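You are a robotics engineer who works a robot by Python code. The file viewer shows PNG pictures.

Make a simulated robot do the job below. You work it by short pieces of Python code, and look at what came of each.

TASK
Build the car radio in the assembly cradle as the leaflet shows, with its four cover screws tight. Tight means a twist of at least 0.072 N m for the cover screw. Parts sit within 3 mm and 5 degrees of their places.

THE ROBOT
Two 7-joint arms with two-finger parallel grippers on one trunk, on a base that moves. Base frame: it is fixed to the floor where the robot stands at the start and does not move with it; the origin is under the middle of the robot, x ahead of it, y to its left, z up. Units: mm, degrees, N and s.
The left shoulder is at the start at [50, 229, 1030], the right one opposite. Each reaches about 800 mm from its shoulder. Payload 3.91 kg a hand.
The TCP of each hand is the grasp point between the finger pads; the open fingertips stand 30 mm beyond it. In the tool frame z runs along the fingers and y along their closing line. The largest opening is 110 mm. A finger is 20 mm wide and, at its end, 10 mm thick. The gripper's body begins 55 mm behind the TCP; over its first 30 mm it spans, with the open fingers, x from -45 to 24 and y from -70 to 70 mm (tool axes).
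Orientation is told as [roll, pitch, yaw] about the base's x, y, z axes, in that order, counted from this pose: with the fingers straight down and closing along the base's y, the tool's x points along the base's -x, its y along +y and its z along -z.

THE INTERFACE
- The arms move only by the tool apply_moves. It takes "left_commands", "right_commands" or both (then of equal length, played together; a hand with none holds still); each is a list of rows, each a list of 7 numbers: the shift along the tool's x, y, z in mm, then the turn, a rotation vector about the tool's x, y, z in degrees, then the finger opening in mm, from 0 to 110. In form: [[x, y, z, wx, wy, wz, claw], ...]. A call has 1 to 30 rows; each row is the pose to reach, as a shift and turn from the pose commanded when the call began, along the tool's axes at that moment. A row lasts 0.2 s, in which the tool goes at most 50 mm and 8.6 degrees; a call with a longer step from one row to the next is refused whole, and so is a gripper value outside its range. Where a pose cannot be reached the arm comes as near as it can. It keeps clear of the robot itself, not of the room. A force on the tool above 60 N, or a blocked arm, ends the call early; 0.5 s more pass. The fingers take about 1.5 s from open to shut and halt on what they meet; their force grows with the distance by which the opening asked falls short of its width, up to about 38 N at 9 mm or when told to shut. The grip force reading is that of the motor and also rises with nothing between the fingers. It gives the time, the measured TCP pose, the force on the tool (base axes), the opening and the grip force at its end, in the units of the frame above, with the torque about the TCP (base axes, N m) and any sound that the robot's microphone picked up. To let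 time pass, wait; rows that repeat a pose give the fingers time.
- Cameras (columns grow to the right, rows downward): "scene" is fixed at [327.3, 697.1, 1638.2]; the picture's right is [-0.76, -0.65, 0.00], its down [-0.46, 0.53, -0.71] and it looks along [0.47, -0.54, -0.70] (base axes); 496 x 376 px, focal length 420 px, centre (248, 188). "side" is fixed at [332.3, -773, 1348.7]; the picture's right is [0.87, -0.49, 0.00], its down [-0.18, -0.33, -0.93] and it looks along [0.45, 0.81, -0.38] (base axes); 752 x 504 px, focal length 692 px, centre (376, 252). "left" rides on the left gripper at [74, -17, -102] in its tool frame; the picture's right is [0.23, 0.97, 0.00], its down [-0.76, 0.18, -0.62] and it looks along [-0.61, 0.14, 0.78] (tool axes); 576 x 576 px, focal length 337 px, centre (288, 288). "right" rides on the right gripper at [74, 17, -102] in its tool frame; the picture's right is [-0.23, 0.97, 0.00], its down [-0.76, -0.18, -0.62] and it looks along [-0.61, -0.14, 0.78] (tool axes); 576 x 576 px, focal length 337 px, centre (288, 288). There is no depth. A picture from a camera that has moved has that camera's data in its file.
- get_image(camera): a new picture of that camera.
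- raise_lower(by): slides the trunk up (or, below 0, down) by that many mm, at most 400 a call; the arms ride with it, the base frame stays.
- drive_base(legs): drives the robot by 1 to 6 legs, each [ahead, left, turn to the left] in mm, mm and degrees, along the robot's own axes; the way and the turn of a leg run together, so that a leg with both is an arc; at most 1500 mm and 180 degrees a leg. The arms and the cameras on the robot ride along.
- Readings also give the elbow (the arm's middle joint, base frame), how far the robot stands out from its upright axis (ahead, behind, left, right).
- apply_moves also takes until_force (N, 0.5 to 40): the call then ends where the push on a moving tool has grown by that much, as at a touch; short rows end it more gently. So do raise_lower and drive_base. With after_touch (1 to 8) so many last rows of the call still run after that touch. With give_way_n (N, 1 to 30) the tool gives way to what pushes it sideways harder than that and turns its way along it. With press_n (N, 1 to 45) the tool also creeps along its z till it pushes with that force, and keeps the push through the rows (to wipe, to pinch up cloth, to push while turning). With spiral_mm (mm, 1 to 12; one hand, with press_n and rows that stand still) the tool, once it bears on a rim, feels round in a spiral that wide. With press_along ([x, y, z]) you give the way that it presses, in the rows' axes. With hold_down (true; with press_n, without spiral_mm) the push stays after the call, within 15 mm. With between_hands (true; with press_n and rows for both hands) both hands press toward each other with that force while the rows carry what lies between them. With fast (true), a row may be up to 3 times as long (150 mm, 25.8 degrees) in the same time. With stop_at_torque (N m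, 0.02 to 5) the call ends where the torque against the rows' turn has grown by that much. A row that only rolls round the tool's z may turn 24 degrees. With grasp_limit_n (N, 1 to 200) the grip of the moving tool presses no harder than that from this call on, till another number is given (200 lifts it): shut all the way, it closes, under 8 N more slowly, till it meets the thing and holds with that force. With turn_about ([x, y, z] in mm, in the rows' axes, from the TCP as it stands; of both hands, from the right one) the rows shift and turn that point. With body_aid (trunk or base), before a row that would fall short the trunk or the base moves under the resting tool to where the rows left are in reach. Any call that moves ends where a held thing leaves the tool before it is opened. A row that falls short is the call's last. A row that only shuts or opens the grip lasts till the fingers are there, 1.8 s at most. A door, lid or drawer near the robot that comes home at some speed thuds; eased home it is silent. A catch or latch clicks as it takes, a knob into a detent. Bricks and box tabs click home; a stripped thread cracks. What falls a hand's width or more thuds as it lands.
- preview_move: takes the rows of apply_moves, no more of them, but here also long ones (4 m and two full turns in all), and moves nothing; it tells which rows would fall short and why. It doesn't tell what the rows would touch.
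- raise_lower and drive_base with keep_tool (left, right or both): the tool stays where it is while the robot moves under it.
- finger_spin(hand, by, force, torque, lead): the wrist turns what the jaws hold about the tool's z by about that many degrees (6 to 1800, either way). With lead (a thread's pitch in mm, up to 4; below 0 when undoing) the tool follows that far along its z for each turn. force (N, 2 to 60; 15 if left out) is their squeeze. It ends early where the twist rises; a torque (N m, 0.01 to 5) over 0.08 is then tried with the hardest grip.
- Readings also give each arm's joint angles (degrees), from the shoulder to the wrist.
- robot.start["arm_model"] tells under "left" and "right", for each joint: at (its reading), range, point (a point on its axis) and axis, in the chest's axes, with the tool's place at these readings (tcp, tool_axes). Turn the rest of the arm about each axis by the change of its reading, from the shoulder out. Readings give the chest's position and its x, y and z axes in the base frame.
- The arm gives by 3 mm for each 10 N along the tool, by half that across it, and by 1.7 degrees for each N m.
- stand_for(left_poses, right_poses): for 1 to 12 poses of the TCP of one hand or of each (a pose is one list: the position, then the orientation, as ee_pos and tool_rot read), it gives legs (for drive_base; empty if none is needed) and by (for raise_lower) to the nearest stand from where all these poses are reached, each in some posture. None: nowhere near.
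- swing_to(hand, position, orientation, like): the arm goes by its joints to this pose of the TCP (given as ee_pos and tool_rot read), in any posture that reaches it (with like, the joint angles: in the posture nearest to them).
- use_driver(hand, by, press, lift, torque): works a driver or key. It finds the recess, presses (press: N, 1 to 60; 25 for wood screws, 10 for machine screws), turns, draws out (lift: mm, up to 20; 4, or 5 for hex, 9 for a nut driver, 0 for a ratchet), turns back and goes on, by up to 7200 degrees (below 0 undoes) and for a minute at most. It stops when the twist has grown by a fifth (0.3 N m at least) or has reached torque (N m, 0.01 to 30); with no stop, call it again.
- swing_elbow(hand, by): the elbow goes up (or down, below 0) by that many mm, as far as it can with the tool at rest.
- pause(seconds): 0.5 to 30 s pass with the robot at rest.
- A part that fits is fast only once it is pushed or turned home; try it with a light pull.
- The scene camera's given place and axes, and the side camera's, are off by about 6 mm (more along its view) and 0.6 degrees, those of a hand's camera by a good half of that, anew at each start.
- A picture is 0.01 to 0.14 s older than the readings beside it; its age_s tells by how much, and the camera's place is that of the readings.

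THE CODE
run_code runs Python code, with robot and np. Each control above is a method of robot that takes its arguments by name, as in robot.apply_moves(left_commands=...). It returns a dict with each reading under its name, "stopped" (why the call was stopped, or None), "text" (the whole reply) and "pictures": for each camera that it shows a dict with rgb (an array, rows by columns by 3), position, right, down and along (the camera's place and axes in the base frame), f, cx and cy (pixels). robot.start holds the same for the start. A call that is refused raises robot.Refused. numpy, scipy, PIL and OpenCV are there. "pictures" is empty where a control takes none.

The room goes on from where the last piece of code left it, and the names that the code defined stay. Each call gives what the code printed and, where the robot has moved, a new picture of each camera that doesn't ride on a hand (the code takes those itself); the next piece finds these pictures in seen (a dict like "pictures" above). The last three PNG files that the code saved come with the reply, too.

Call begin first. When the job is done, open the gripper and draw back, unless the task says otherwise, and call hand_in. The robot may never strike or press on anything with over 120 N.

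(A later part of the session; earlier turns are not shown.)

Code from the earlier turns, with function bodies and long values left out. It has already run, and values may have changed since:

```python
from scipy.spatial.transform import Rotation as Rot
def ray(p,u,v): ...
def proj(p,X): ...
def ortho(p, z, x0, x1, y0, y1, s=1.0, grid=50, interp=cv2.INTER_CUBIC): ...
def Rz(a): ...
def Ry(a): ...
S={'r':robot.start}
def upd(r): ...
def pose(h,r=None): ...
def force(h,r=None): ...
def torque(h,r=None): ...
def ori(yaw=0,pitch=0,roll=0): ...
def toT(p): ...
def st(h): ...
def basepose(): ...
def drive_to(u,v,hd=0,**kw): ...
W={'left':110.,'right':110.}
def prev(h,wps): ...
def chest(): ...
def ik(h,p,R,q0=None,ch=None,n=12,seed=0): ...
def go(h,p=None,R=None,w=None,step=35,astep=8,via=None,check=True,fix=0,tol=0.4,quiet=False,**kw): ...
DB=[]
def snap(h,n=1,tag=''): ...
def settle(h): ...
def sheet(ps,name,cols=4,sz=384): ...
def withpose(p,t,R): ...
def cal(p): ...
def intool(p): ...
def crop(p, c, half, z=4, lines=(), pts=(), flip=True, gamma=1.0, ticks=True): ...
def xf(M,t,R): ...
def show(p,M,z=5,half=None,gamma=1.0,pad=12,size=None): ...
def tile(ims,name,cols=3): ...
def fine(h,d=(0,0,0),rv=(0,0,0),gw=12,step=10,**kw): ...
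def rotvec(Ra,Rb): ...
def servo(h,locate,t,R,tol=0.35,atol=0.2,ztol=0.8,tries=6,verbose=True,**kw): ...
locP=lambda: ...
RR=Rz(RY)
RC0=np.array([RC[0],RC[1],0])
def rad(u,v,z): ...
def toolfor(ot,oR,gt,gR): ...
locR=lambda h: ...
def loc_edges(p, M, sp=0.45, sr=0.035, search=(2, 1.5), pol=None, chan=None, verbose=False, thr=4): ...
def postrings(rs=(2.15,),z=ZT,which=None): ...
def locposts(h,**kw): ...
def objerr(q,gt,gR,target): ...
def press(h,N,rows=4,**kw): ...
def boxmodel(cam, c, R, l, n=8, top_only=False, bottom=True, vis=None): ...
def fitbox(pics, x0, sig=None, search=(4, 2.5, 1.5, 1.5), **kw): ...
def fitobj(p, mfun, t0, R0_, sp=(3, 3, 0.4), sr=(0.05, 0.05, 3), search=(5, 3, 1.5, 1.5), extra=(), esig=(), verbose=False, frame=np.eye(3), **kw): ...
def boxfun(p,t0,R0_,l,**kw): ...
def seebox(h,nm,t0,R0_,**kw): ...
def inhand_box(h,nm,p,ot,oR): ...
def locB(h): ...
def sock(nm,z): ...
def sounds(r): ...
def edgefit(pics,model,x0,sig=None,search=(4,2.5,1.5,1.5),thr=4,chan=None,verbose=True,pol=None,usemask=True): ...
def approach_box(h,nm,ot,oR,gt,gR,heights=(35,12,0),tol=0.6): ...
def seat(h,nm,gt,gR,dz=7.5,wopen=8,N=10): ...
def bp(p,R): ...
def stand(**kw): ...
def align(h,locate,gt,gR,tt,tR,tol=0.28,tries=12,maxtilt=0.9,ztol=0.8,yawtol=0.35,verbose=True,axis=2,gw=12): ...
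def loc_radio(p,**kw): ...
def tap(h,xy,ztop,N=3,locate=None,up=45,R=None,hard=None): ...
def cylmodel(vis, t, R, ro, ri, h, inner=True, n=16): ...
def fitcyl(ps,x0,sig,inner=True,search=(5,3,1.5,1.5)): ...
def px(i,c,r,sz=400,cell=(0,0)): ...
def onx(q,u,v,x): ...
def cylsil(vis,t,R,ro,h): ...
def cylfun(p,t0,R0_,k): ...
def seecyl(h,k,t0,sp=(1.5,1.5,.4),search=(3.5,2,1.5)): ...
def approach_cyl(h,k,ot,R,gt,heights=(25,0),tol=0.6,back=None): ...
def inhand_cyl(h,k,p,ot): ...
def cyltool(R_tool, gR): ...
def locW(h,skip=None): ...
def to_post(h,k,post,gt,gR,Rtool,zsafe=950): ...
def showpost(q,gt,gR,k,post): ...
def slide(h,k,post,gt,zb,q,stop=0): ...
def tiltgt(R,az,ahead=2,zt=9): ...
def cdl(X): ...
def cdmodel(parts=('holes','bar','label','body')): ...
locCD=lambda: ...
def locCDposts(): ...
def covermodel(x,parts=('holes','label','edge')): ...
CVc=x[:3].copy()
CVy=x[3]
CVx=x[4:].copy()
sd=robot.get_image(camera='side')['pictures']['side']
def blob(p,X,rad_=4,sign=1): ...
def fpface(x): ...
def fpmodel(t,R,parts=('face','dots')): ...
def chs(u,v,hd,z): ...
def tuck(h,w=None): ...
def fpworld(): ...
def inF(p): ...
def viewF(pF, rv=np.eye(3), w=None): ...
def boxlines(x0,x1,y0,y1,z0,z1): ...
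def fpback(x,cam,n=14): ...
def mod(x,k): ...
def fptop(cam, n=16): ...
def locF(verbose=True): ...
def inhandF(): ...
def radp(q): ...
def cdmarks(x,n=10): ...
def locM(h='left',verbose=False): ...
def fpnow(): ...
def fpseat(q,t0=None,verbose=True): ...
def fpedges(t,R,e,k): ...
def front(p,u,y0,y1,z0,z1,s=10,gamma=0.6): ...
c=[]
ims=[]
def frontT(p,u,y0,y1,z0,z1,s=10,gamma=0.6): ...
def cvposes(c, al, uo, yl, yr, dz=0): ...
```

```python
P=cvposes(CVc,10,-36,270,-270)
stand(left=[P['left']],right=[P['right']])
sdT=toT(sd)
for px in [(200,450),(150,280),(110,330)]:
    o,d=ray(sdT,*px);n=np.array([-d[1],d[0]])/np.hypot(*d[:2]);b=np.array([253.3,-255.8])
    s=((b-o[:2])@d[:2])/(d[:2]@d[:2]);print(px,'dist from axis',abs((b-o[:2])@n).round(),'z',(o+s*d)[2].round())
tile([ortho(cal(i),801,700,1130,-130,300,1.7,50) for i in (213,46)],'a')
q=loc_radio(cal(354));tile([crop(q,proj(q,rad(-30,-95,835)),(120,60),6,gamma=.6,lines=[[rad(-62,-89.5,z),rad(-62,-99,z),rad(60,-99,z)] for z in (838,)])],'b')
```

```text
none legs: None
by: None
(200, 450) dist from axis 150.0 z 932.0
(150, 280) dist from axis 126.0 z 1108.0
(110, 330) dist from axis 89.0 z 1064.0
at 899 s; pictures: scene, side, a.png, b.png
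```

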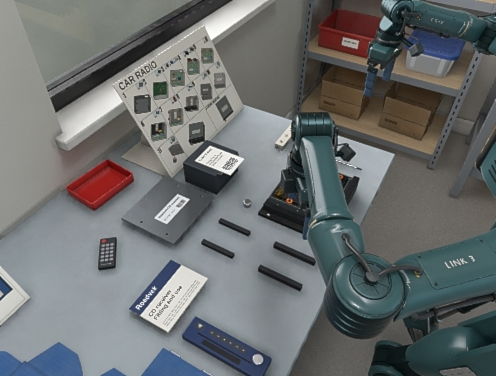

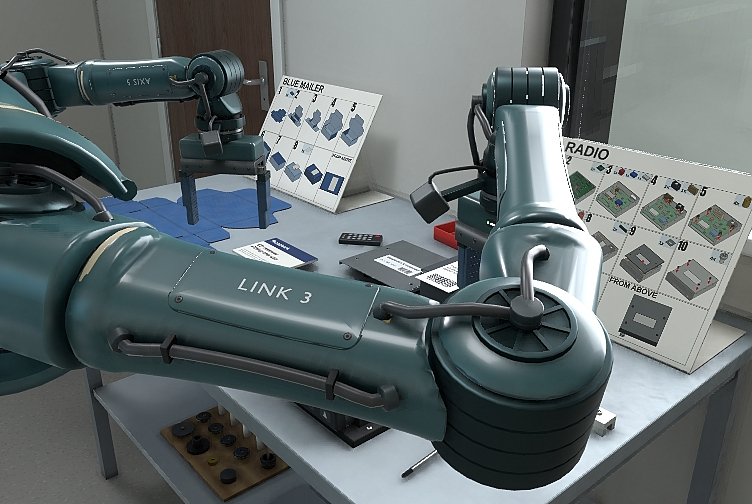

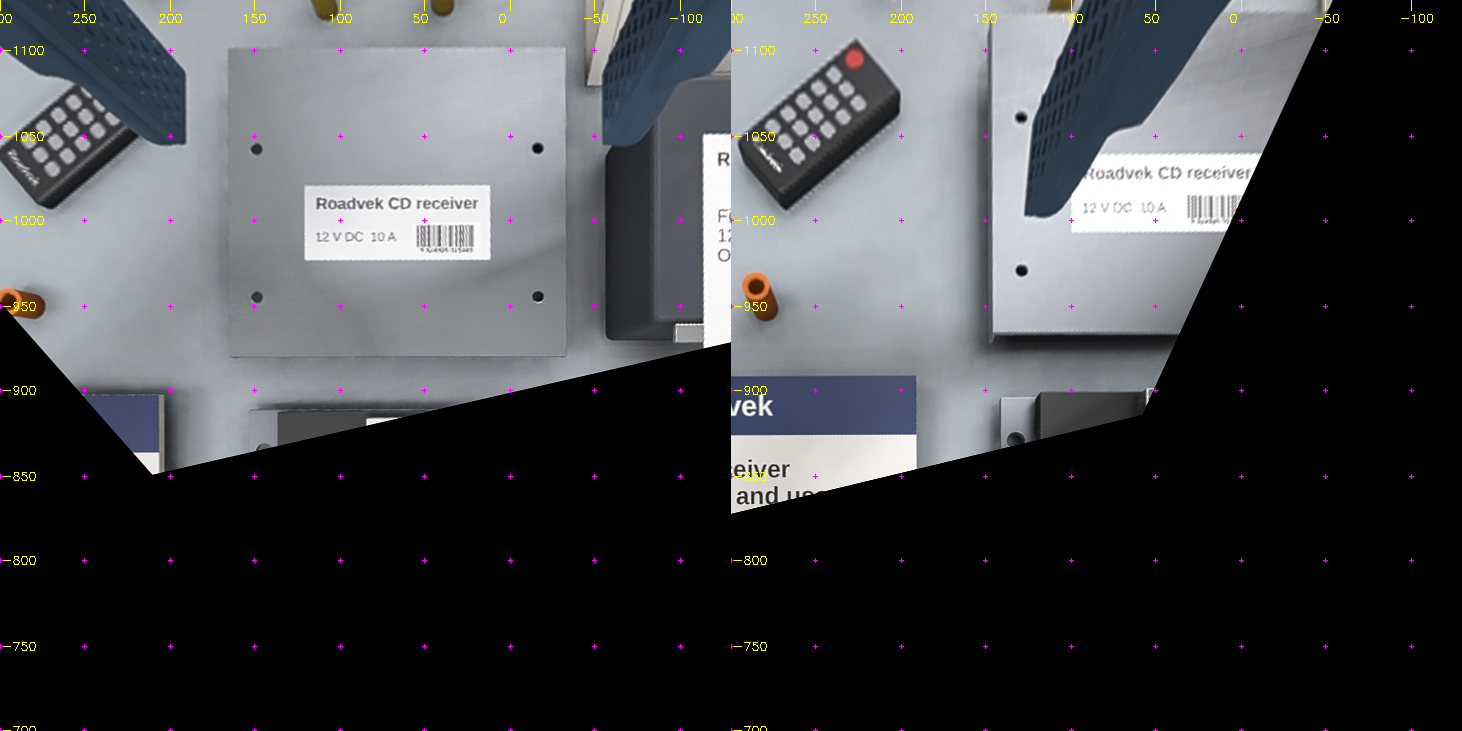

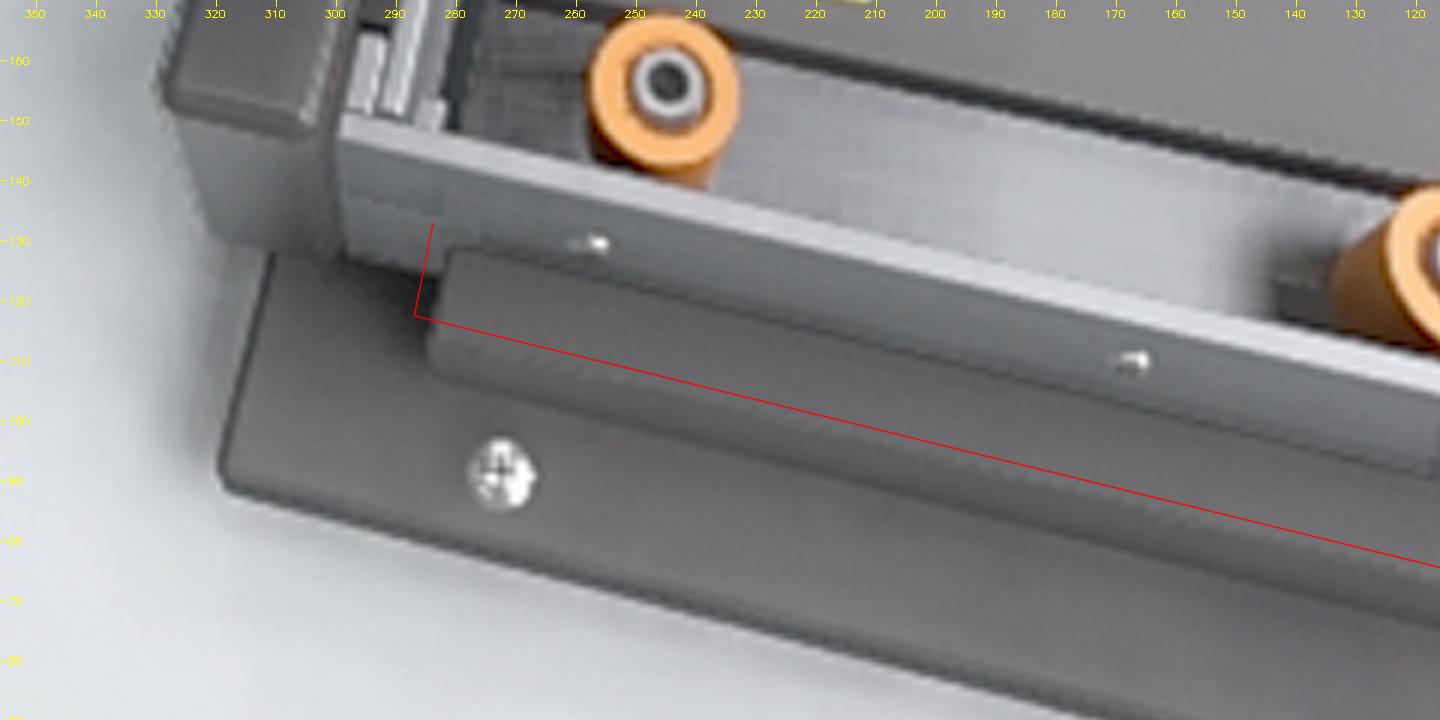

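```python
go('left',[700,90,1010],ori(130),w=34);go('left',[720,70,1000],ori(200));go('left',[720,70,1000],ori(268))
go('right',[700,-400,1020],ori(-100),w=34);go('right',[720,-370,1010],ori(-190));go('right',[720,-370,1000],ori(-268))
drive_to(204,62,0)
drive_to(276,62,0);print(chest()[0])
```

```text
left p [ 699.04   91.33 1012.  ] rpy [ -0.1  -0.2 130.3] F [ 0.49 -0.1   0.9 ] T [ 0.    0.   -0.03] w 33.6 gf 0.0 q [88.4, 47.3, -83.9, 93.7, -90.9, 95.1, -3.4] stop None
left p [ 719.58   70.26 1000.1 ] rpy [  -0.3    0.1 -160.3] F [-0.18  0.14  0.  ] T [0.   0.   0.03] w 33.6 gf 0.0 q [88.4, 41.8, -85.2, 87.8, -91.5, 93.9, 65.6] stop None
left p [ 719.99   68.74 1001.3 ] rpy [  0.1   0.  -91.8] F [0.22 0.06 0.1 ] T [ 0.01 -0.    0.01] w 33.6 gf 0.0 q [87.2, 41.9, -83.4, 88.0, -92.3, 94.5, 134.1] stop None
right p [ 699.51 -399.14 1020.6 ] rpy [   0.     0.3 -100.3] F [-0.35 -0.74 -0.3 ] T [ 0.03 -0.02  0.  ] w 34.2 gf 0.1 q [78.5, 46.3, -68.0, 93.3, -97.3, 103.8, -35.1] stop None
right p [ 722.07 -371.76 1007.7 ] rpy [  0.3  -0.1 170.1] F [-0.25  0.26 -0.2 ] T [0.02 0.01 0.  ] w 34.2 gf 0.1 q [79.2, 40.0, -70.2, 87.2, -99.1, 102.5, 54.7] stop None
right p [ 719.32 -370.69 1002.  ] rpy [-0.2  0.4 92.2] F [0.18 0.37 0.4 ] T [-0.01  0.03  0.01] w 34.2 gf 0.0 q [75.8, 39.5, -66.4, 88.4, -101.9, 104.0, 132.8] stop None
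base [201.68  59.71  -0.5 ] None
base [279.13  59.81  -0.4 ] None
[ 278.29   61.2  1178.3 ]
at 919 s; pictures: scene, side
```

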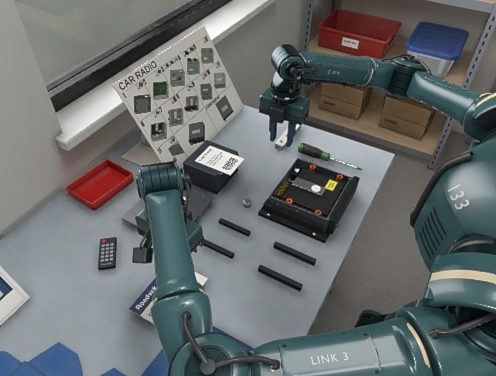

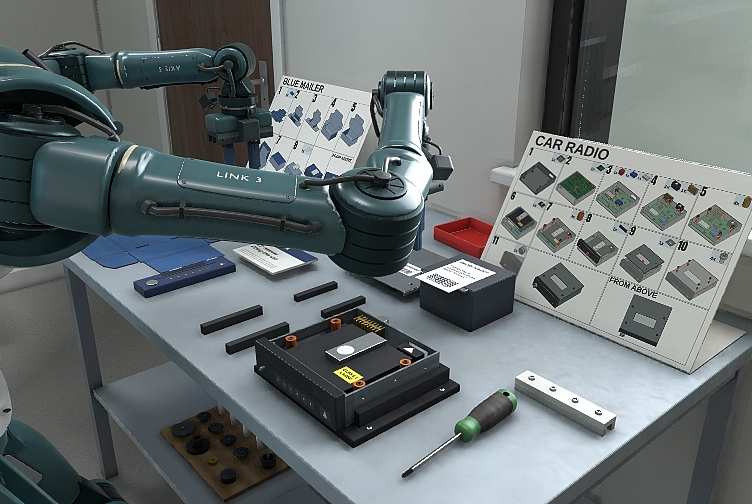

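```python
upd(robot.raise_lower(by=-55));print(chest()[0])
AL=12;UO=-38
P=cvposes(CVc,AL,UO,270,-270,dz=-1)
for h in P: print(h,P[h][0],[(np.round(a).tolist(),np.round(b).tolist()) for a,b in ik(h,*P[h],n=1)])
off={'left':np.array([0,8,0]),'right':np.array([0,-3.3,0])}
for h in ('left','right'):
    go(h,P[h][0]+off[h]+[-20,0,95],P[h][1])
    prev(h,[(P[h][0]+off[h]+[0,0,70],P[h][1]),(P[h][0]+off[h],P[h][1])])
settle('left')
MC=xf(covermodel(CVx),CVc,Rz(CVy))
ims=[]
for h in ('left','right'):
    q=loc_edges(cal(snap(h)),MC,sp=0.8,search=(4,2,1.5),verbose=True);ims.append(show(q,MC,size=760,half=260))
tile(ims,'a')
```

```text
[ 278.82   61.81 1124.5 ]
left [946.33 163.34 840.43] [([82.0, 3.0, -96.0, 30.0, -95.0, 69.0, 120.0], [637.0, 285.0, 1079.0])]
right [946.33 -39.26 840.43] [([82.0, 1.0, -97.0, 29.0, -93.0, 69.0, 119.0], [635.0, -156.0, 1079.0])]
left p [924.66 170.09 934.6 ] rpy [ 11.8   0.  -90.1] F [ 0.23 -0.35  0.2 ] T [ 0.03 -0.02  0.02] w 33.6 gf 0.1 q [87.5, 12.5, -85.2, 50.2, -101.9, 82.4, 127.8] stop None
every row is in reach
right p [926.52 -42.78 936.8 ] rpy [-11.6   0.2  90.3] F [-0.65  0.33  0.2 ] T [-0.01 -0.02 -0.01] w 34.2 gf 0.1 q [82.0, 9.8, -71.2, 48.4, -114.3, 88.1, 125.4] stop None
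every row is in reach
fit [ 0.34  0.16 -0.75  0.02 -0.01 -0.01] n [89] med px 0.20 inl 0.83
fit [ 0.17 -0.18 -0.74 -0.01 -0.   -0.02] n [76] med px 0.21 inl 0.88
at 924 s; pictures: scene, side, a.png
```

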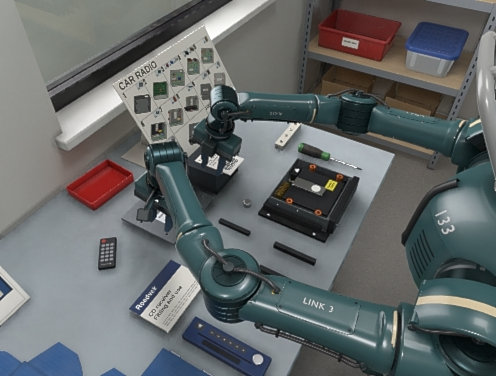

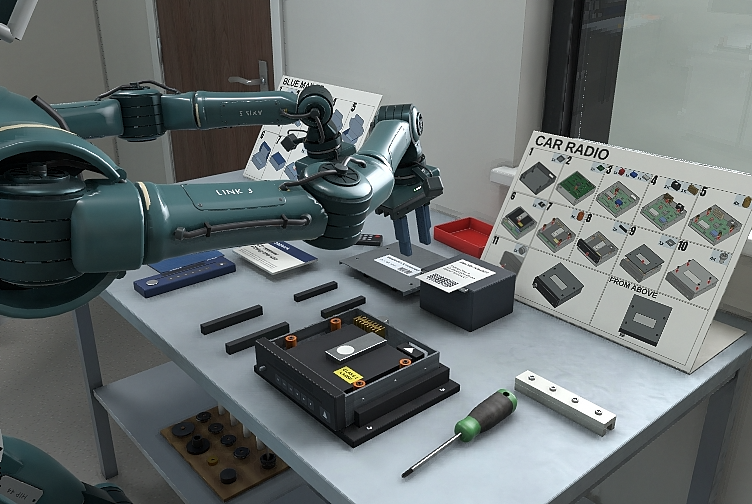

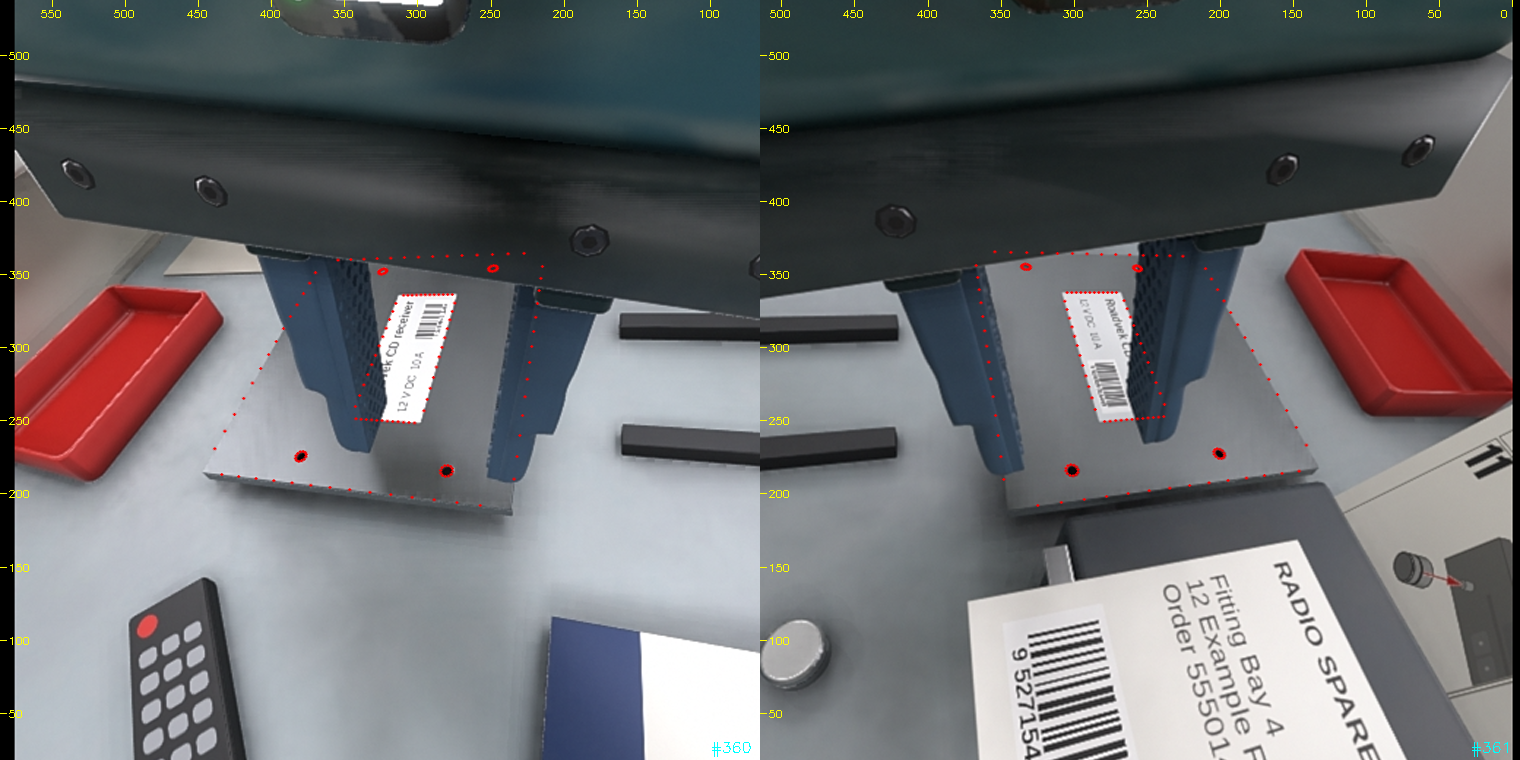

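```python
def locC(h,verbose=False): return loc_edges(cal(snap(h)),MC,sp=0.7,search=(3,1.5,1.5),verbose=verbose)
for h in P: P[h]=(P[h][0],Rz(CVy)@P[h][1])
q=servo('right',lambda h=None:locC('right'),P['right'][0]+[0,2,75],P['right'][1],tol=1,atol=0.5,ztol=2,tries=2,until_force=3)
q=servo('right',lambda h=None:locC('right'),P['right'][0]+[0,-1,26],P['right'][1],tol=1,atol=0.4,ztol=1.5,tries=2,until_force=3)
q=servo('right',lambda h=None:locC('right'),P['right'][0]+[0,-3,26],P['right'][1],tol=0.8,atol=0.4,ztol=1.5,tries=3,until_force=3)
ql=servo('left',lambda h=None:locC('left'),P['left'][0]+[0,5,26],P['left'][1],tol=1,atol=0.4,ztol=1.5,tries=3,until_force=3)
st('left');st('right')
tile([show(ql,MC,size=760,half=260),show(q,MC,size=760,half=260)],'a')
```

```text
servo e [ 20.5    6.49 -20.36] rv [ 0.08 -0.32 -0.29] res 0.21 76
 servo e [ 0.43  0.68 -0.92] rv [ 0.09 -0.37 -0.26] res 0.17 85
 servo e [  0.42  -2.33 -49.91] rv [ 0.09 -0.37 -0.26] res 0.16 85
 servo e [-0.18 -0.85 -0.16] rv [-0.28  0.13  0.25] res 0.21 41
 servo e [-0.19 -2.84 -0.16] rv [-0.28  0.13  0.25] res 0.23 41
 servo e [-0.32 -0.15  0.03] rv [-0.24  0.16  0.25] res 0.26 41
 servo e [ 20.92  -1.86 -67.72] rv [0.11 0.01 0.27] res 0.24 89
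 servo e [-0.15 -0.19  0.04] rv [ 0.03 -0.02  0.21] res 0.2 49
left p [945.96 168.45 866.3 ] rpy [ 12.    0.  -90.3] F [-0.31 -0.55  0.7 ] T [0.01 0.02 0.02] w 33.6 gf 0.0 q [81.7, 5.4, -86.2, 34.8, -103.1, 74.5, 120.5] stop None
right p [946.45 -41.08 865.4 ] rpy [-12.1  -0.2  89.7] F [-0.65 -0.69  0.2 ] T [-0.   -0.01  0.02] w 34.2 gf 0.0 q [78.0, 3.2, -72.9, 33.0, -115.9, 77.8, 119.1] stop None
at 932 s; pictures: scene, side, a.png
```

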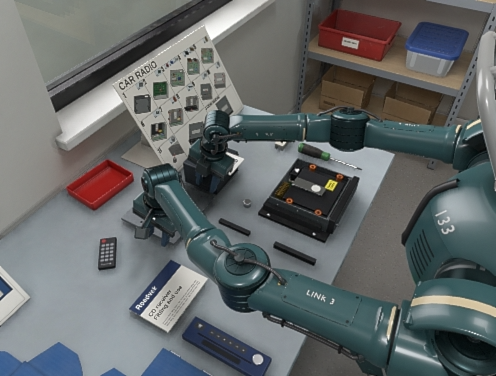

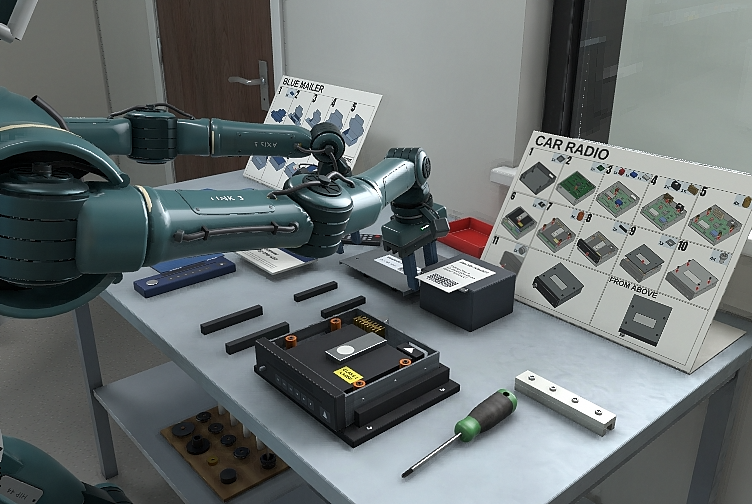

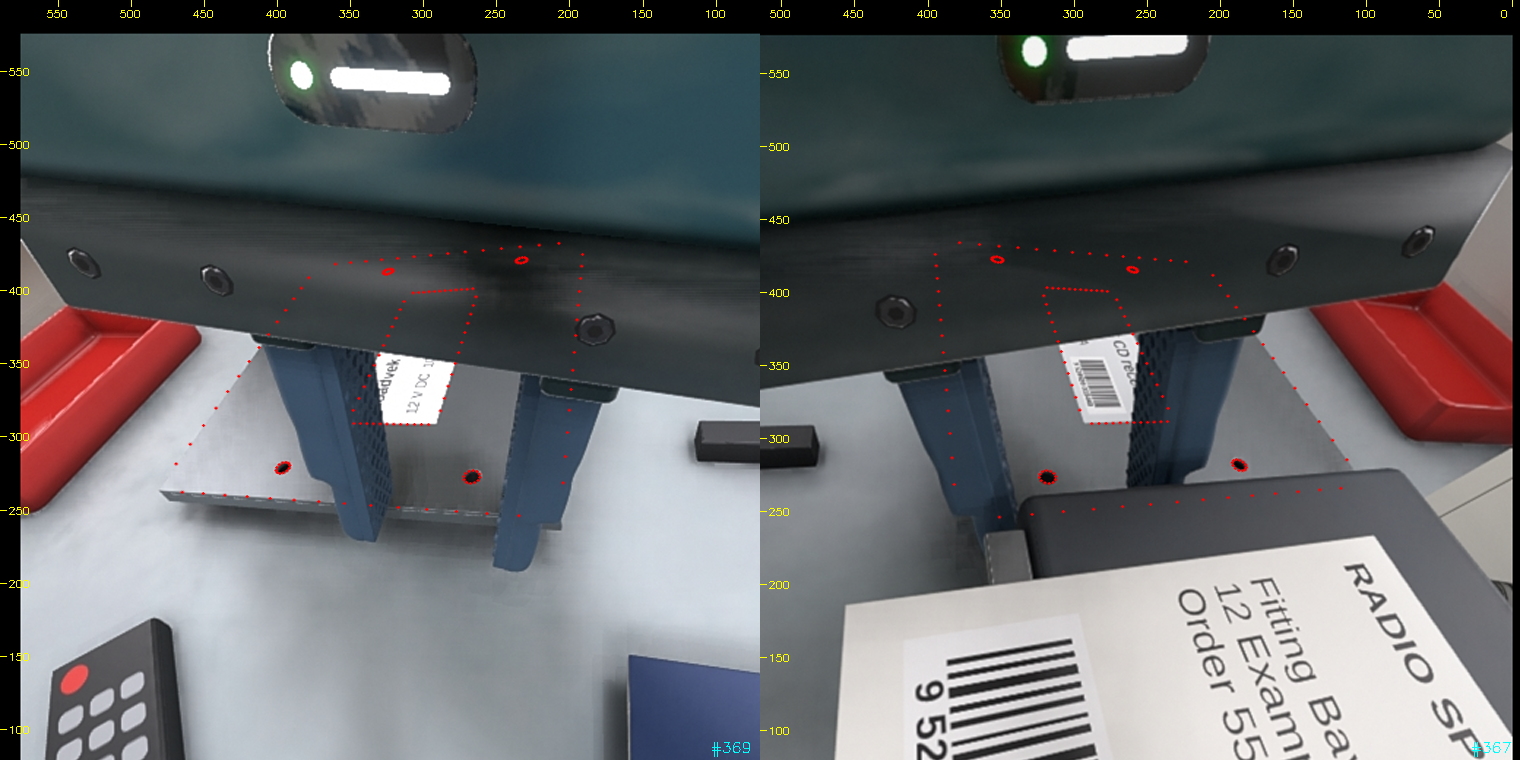

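```python
r=fine('right',(0,0,-25.5),step=3,until_force=2.5);sounds(r);q=locC('right',True);print(q['t']-P['right'][0],rotvec(P['right'][1],q['R']))
r=fine('left',(0,-2,-25.5),step=3,until_force=2.5);sounds(r);ql=locC('left',True);print(ql['t']-P['left'][0],rotvec(P['left'][1],ql['R']))
st('left');st('right')
tile([show(ql,MC,size=760,half=260),show(q,MC,size=760,half=260)],'a')
```

```text
[]
fit [ 0.27 -0.02  0.88  0.   -0.01 -0.  ] n [9] med px 0.04 inl 0.89
[ 0.81 -3.31  0.45] [ 0.19 -0.09 -0.31]
[]
fit [ 0.95  0.94 -0.12  0.   -0.01  0.01] n [43] med px 0.17 inl 0.86
[0.09 3.69 0.54] [-0.06 -0.04 -0.2 ]
left p [945.72 167.27 841.3 ] rpy [ 12.    0.  -90.3] F [ 0.12 -0.43  0.4 ] T [-0.02  0.04  0.  ] w 33.6 gf 0.0 q [79.5, 3.9, -86.7, 31.7, -103.6, 71.8, 119.4] stop None
right p [947.12 -41.83 840.  ] rpy [-12.1  -0.3  89.7] F [ 0.33 -0.37 -0.1 ] T [-0.   -0.02 -0.01] w 34.2 gf 0.0 q [76.1, 1.8, -73.4, 29.8, -116.2, 74.8, 117.9] stop None
at 936 s; pictures: scene, side, a.png
```

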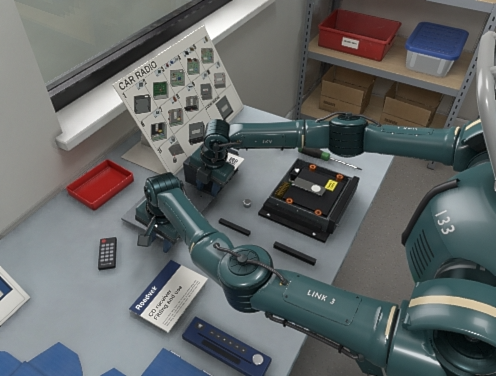

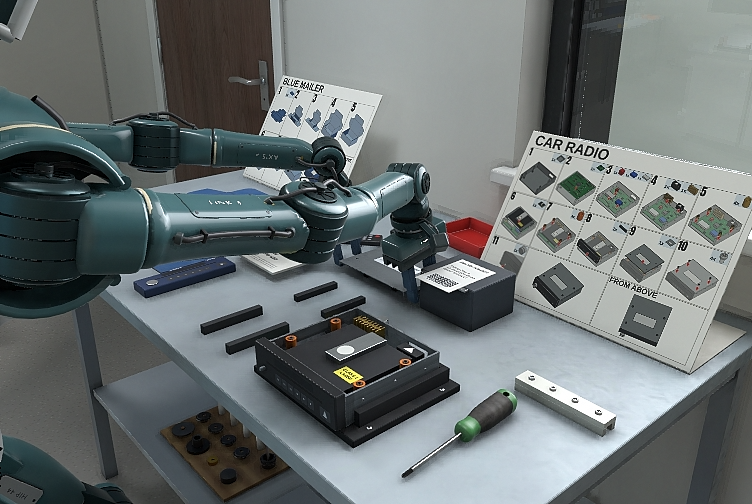

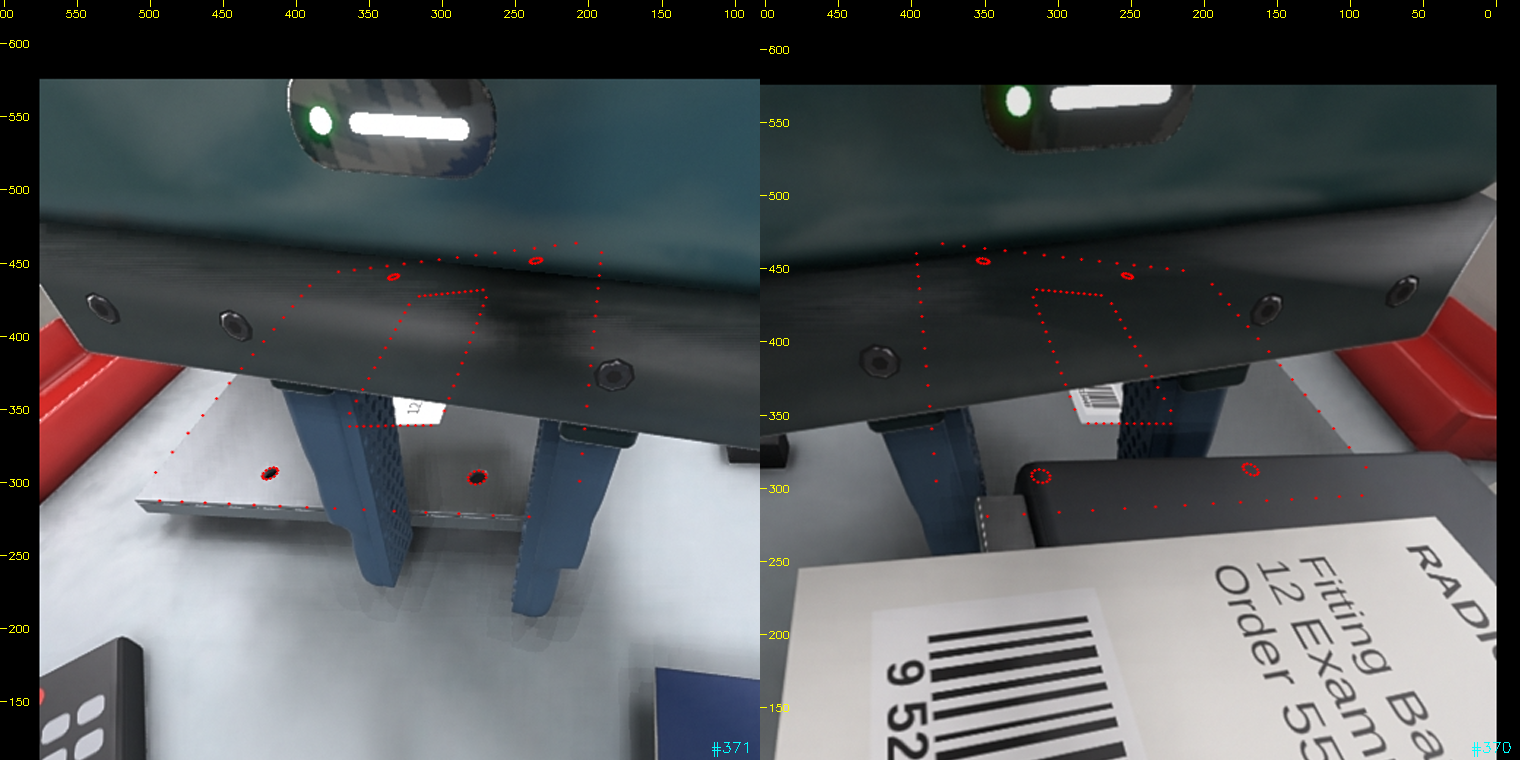

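```python
def both(d=(0,0,0),rv=(0,0,0),about=None,n=1,hold=0,N=18,extra=None,**kw):
    d=np.array(d,float);rv=np.array(rv,float);rows={}
    c=(pose('left')[0]+pose('right')[0])/2 if about is None else np.array(about,float)
    for h in ('left','right'):
        p,R=pose(h);L=[];ex=np.zeros(3) if extra is None else np.array(extra[h],float)
        for i in list(range(1,n+1))+[n]*hold:
            dR=Rot.from_rotvec(np.radians(rv*i/n)).as_matrix()
            L.append([*map(float,R.T@(c+dR@(p-c)+(d+ex)*i/n-p)),*map(float,R.T@rv*i/n),W[h]])
        rows[h+'_commands']=L
    if N: kw.update(between_hands=True,press_n=N)
    r=upd(robot.apply_moves(**rows,**kw));sounds(r);st('left');st('right');return r
fine('right',(0,2.5,0));fine('left',(0,-2.8,0))
st('left');st('right')
r=both(n=5)
```

```text
left p [946.34 163.27 841.5 ] rpy [ 12.    0.  -90.3] F [ 0.59  0.39 -0.2 ] T [ 0.01 -0.    0.04] w 33.6 gf 0.4 q [79.5, 3.4, -86.8, 31.5, -103.7, 71.9, 119.6] stop None
right p [946.75 -39.1  839.2 ] rpy [-12.1  -0.2  89.7] F [ 0.41 -0.49 -0.4 ] T [0.   0.02 0.03] w 34.2 gf 0.1 q [76.1, 1.4, -73.5, 29.2, -116.2, 74.7, 117.8] stop None
[]
left p [947.75 162.17 840.9 ] rpy [ 12.    1.3 -90. ] F [ 0.01 16.22  0.5 ] T [ 0.29 -0.01 -0.21] w 33.6 gf 0.2 q [79.7, 1.6, -87.1, 28.7, -104.2, 72.2, 118.9] stop None
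right p [946.93 -38.73 841.2 ] rpy [-12.1   1.   89.4] F [ -1.52 -18.16   2.2 ] T [-0.26  0.01  0.3 ] w 34.2 gf 0.1 q [76.5, -0.2, -73.8, 26.7, -116.8, 74.8, 117.3] stop None
at 939 s; pictures: scene, side
```

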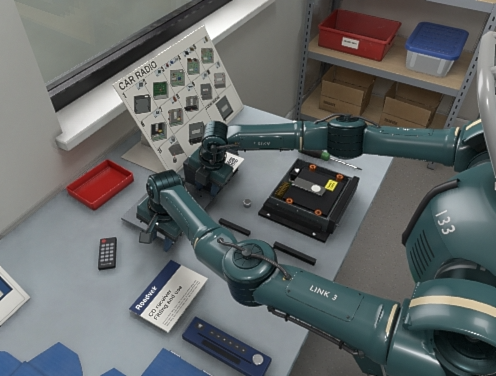

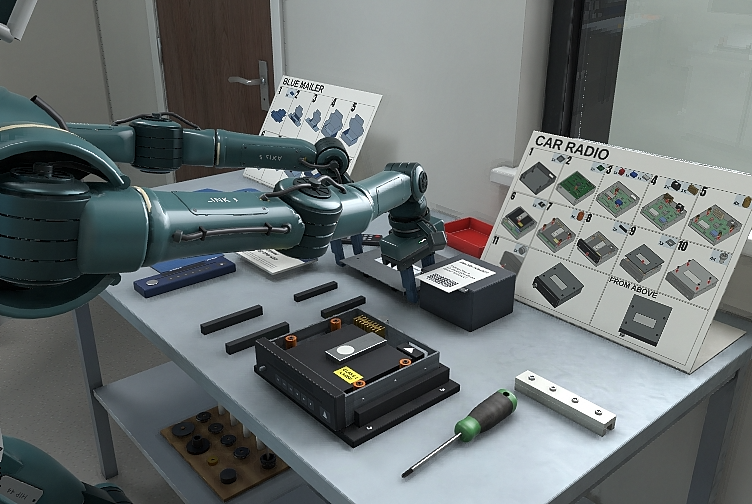

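```python
def both(d=(0,0,0),rv=(0,0,0),about=None,n=1,hold=0,N=18,extra=None,xrot=None,**kw):
    d=np.array(d,float);rv=np.array(rv,float);rows={}
    c=(pose('left')[0]+pose('right')[0])/2 if about is None else np.array(about,float)
    for h in ('left','right'):
        p,R=pose(h);L=[];ex=np.zeros(3) if extra is None else np.array(extra[h],float);xr=np.zeros(3) if xrot is None else np.array(xrot[h],float)
        ex=ex-np.cross(np.radians(xr),R@[-10,0,21])
        for i in list(range(1,n+1))+[n]*hold:
            dR=Rot.from_rotvec(np.radians(rv*i/n)).as_matrix()
            L.append([*map(float,R.T@(c+dR@(p-c)+(d+ex)*i/n-p)),*map(float,R.T@(rv+xr)*i/n),W[h]])
        rows[h+'_commands']=L
    if N: kw.update(between_hands=True,press_n=N)
    r=upd(robot.apply_moves(**rows,**kw));sounds(r)
    for h in ('left','right'):
        p,R=pose(h);F=force(h);T=torque(h)
        print(h,p.round(1),rotvec(P[h][1],R).round(2),'F',F.round(1),'T',T.round(2),'cop u %.0f z %.0f'%(T[2]/F[1]*1000,-T[0]/F[1]*1000))
    return r
r=both(n=2,hold=3,xrot={'left':[-0.8,0,-1],'right':[0.8,0,1]})
```

```text
[]
left [948.5 164.  840.5] [ 0.3  -0.1  -0.14] F [ 0.8 16.7  1. ] T [0.32 0.06 0.04] cop u 2 z -19
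right [948.7 -38.7 840.4] [-0.6  -0.2  -0.24] F [  1.  -17.7   2.3] T [-0.3   0.04 -0.03] cop u 2 z -17
at 940 s; pictures: scene, side
```

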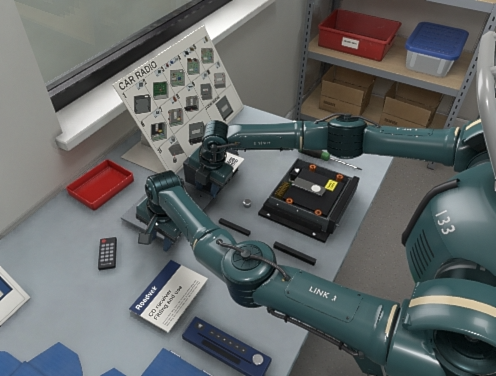

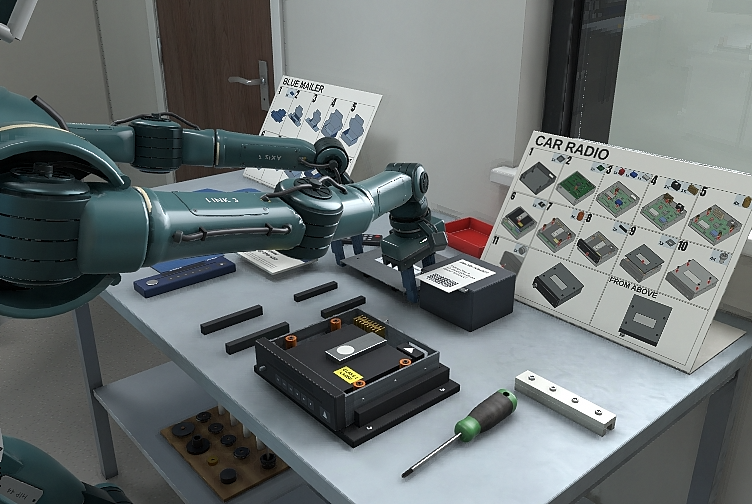

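```python
def coverfit(h,t0,R0_,verbose=True,sp=(1,1,1),sr=(.5,1,.5),search=(3,2,1.5)):
    p=intool(snap(h));MCl=covermodel(CVx)
    t,R=fitobj(p,lambda t,R,e,k:xf(MCl,t,R),t0,R0_,sp=sp,sr=sr,search=search,verbose=verbose);return p,t,R
GC={}
for h in ('left','right'):
    p_,R_=pose(h);GC[h]=(R_.T@(CVc-p_),R_.T@Rz(CVy))
pl0,t,R=coverfit('left',*GC['left']);GC['left']=(t,R);print(t)
r=both((0,0,12),n=4,hold=2,xrot={'left':[0,0,-0.3],'right':[0,0,0.3]},N=20)
pl1,t,R=coverfit('left',*GC['left']);print(t,rotvec(GC['left'][1],R));M1=S['M']
pp,RRl=pose('left');print('world',pp+RRl@t,rotvec(np.eye(3),RRl@R))
tile([show(pl0,xf(covermodel(CVx),*GC['left']),size=760,half=260),show(pl1,M1,size=760,half=260)],'a')
```

```text
fit [0.93 1.59 0.07 0.21 0.11 0.17] n [44] med px 0.16 inl 0.77
[-100.92   39.72   24.49]
[]
left [946.6 163.2 850.7] [ 0.6  -0.   -0.04] F [-0.7 19.7 -0.8] T [0.37 0.05 0.1 ] cop u 5 z -19
right [947.6 -38.4 850.5] [-0.4  -0.1  -0.14] F [  0.4 -18.8  -1.2] T [-0.35  0.03 -0.03] cop u 2 z -19
fit [-0.26  0.37 -0.22  0.1  -0.7   0.18] n [42] med px 0.20 inl 0.86
[-101.18   40.08   24.27] [ 0.1  -0.7   0.18]
world [990.71  62.12 834.24] [-0.21  0.41 -0.43]
at 941 s; pictures: scene, side, a.png
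```

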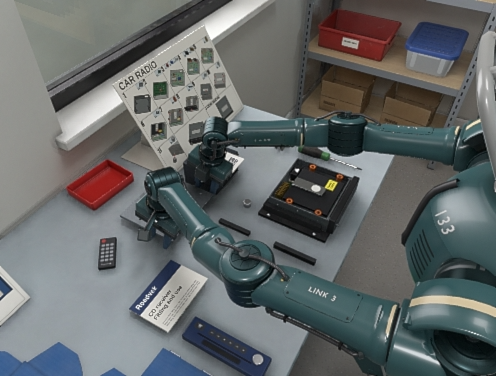

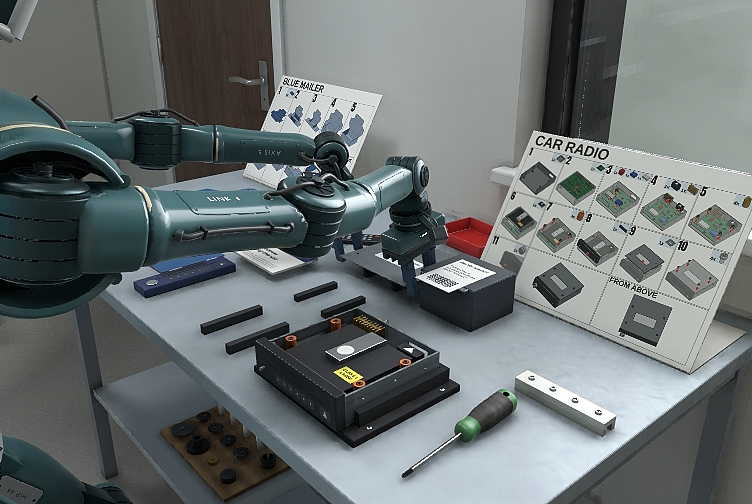

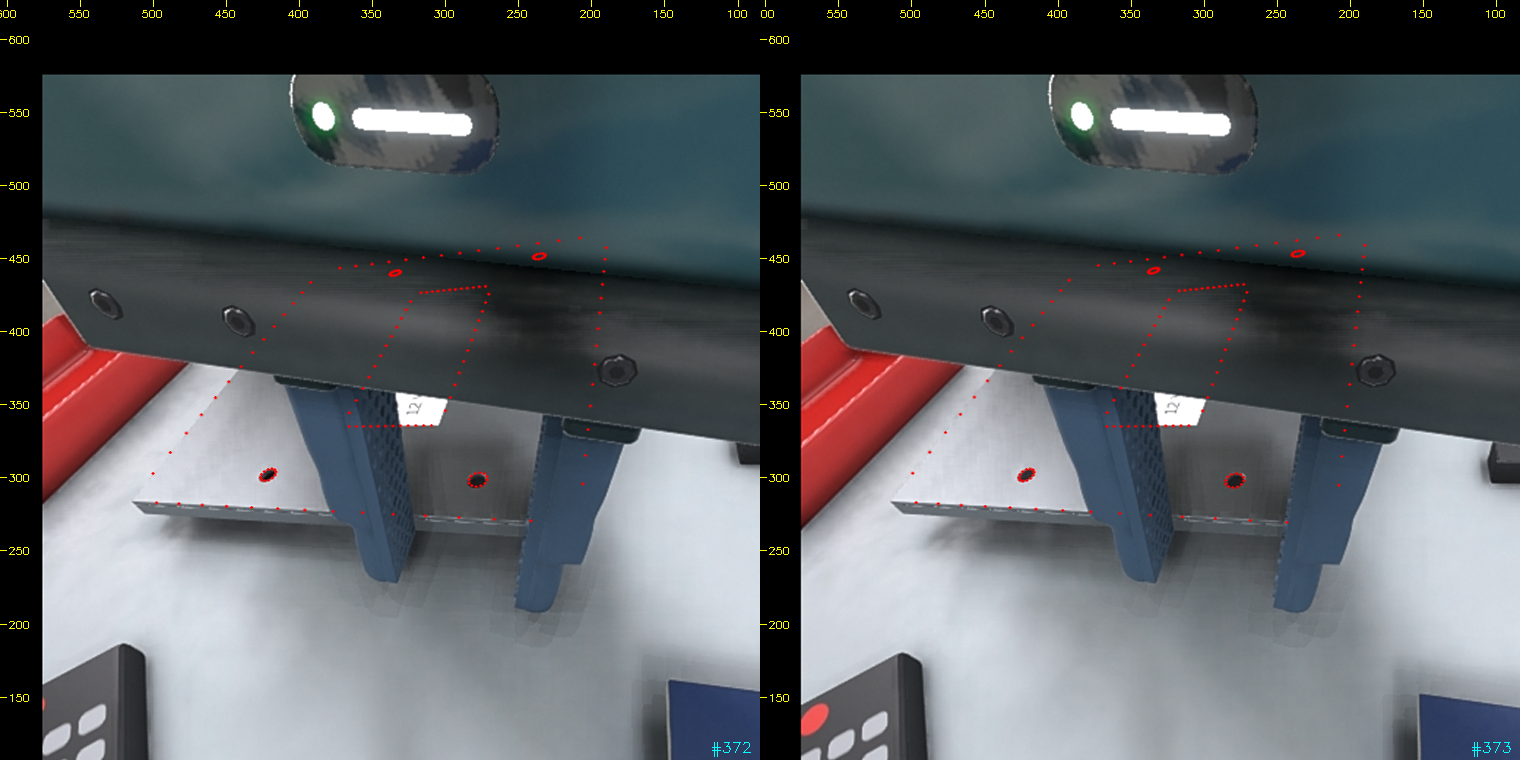

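```python
r=both((-15,3,30),n=6,hold=1,N=20)
if not r['stopped']:
    r=both((-130,0,45),n=14,hold=1,N=20)
pl1,t,R=coverfit('left',*GC['left']);print(t,rotvec(GC['left'][1],R));M1=S['M']
pr1,t2,R2=coverfit('right',*GC['right'],search=(5,3,2,1.5));print(t2,rotvec(GC['right'][1],R2));M2=S['M']
tile([show(pl1,M1,size=760,half=260),show(pr1,M2,size=760,half=260)],'a')
```

```text
[]
left [933.1 164.8 881.3] [ 0.6  -0.   -0.14] F [-0.6 19.3 -1.4] T [0.35 0.08 0.02] cop u 1 z -18
right [932.8 -36.5 879.8] [-0.4  -0.1  -0.24] F [  0.4 -20.3  -1.1] T [-0.34  0.05 -0.11] cop u 5 z -17
[]
left [803.4 165.4 926.5] [ 0.5  -0.   -0.04] F [-0.8 19.9 -0.3] T [0.35 0.07 0.09] cop u 5 z -18
right [804.  -35.4 926.3] [-0.2  -0.1  -0.04] F [  1.3 -19.5  -1.2] T [-0.34  0.03 -0.14] cop u 7 z -17
fit [-0.26  0.24 -0.06  0.15 -0.61  0.19] n [43] med px 0.19 inl 0.84
[-101.18   39.96   24.43] [ 0.15 -0.61  0.19]
fit [ 0.06 -1.5  -0.21 -0.64  0.1  -0.22] n [44] med px 0.16 inl 0.82
[-101.05  -38.7    23.45] [-0.64  0.1  -0.22]
at 947 s; pictures: scene, side, a.png
```

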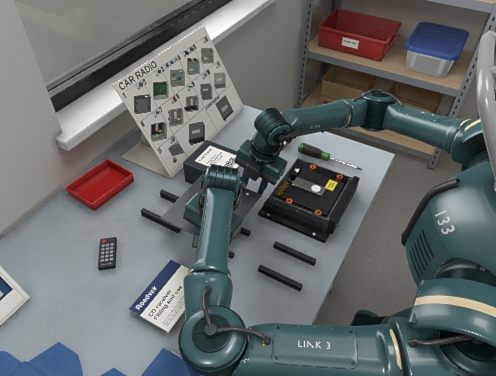

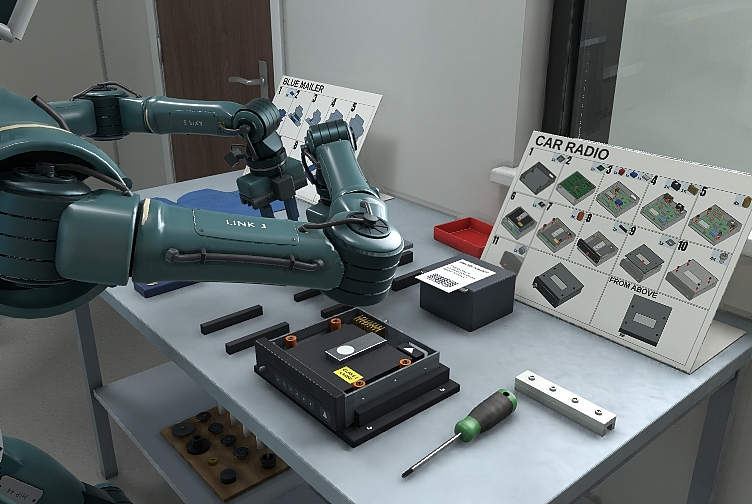

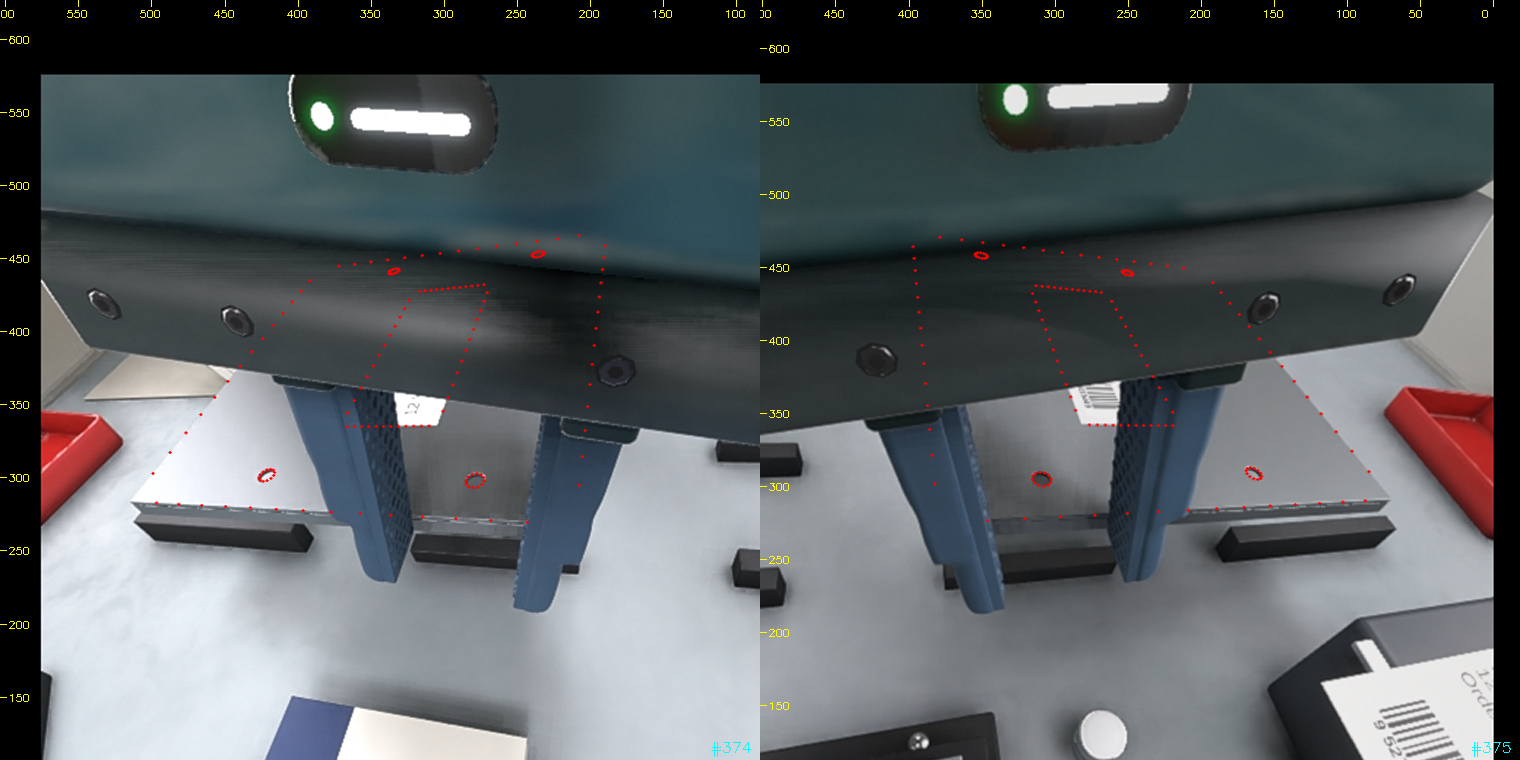

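```python
GC['left']=(t,R);GC['right']=(t2,R2)
r=both((0,0,12),n=3,hold=1,N=20)
def covw(h):
    q=cal(snap(h));return q['t']+q['R']@GC[h][0],q['R']@GC[h][1]
c=(covw('left')[0]+covw('right')[0])/2;print(c)
b=basepose();d=rad(0,0,0)-c
r=drive_to(b[0]+d[0],b[1],b[2]);sounds(r);st('left');st('right')
if abs(force('left')[1])>10:
    b=basepose();r=drive_to(b[0],b[1]+d[1],b[2]);sounds(r);st('left');st('right')
pl1,t,R=coverfit('left',*GC['left']);print(t,rotvec(GC['left'][1],R));M1=S['M']
pr1,t2,R2=coverfit('right',*GC['right']);print(t2,rotvec(GC['right'][1],R2));M2=S['M']
tile([show(pl1,M1,size=760,half=260),show(pr1,M2,size=760,half=260)],'a')
```

```text
[]
left [803.  165.  937.3] [ 0.5  -0.   -0.04] F [-0.8 20.2 -0.7] T [0.37 0.03 0.09] cop u 4 z -18
right [802.8 -37.  937.2] [-0.3  -0.1  -0.04] F [  0.8 -20.8  -1.2] T [-0.43  0.1  -0.15] cop u 7 z -21
[846.74  63.66 921.57]
base [107.02  61.26  -0.4 ] None
[]
left p [631.99 164.02 939.9 ] rpy [ 12.2   0.5 -90.2] F [-1.05 19.08 -1.2 ] T [0.37 0.01 0.08] w 33.6 gf 0.3 q [86.4, 29.1, -85.3, 92.3, -103.9, 88.1, 152.8] stop None
right p [631.24 -38.53 938.9 ] rpy [-12.4   0.3  89.6] F [ -0.37 -20.53  -2.8 ] T [-0.36  0.02 -0.16] w 34.3 gf 0.5 q [75.9, 25.8, -71.1, 91.7, -113.7, 97.0, 150.5] stop None
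base [ 107.65 -160.24   -0.1 ] None
[]
left p [632.96 -55.3  937.6 ] rpy [ 11.8   0.8 -90.3] F [-0.52 20.2  -0.2 ] T [ 0.36 -0.    0.15] w 33.6 gf 0.2 q [86.5, 28.8, -85.4, 92.0, -103.8, 88.3, 152.6] stop None
right p [ 634.37 -257.26  935.6 ] rpy [-12.1   0.3  89.8] F [  0.15 -19.51  -1.  ] T [-0.39  0.13 -0.2 ] w 34.3 gf 0.2 q [75.9, 25.8, -71.1, 91.6, -113.6, 97.1, 150.5] stop None
fit [ 0.21  0.13 -0.42 -0.03 -0.2  -0.09] n [44] med px 0.19 inl 0.95
[-100.97   40.09   24.01] [-0.03 -0.2  -0.09]
fit [-0.27 -0.43  0.13  0.14 -0.1   0.23] n [42] med px 0.11 inl 0.88
[-101.31  -39.13   23.58] [ 0.14 -0.1   0.23]
at 952 s; pictures: scene, side, a.png
```

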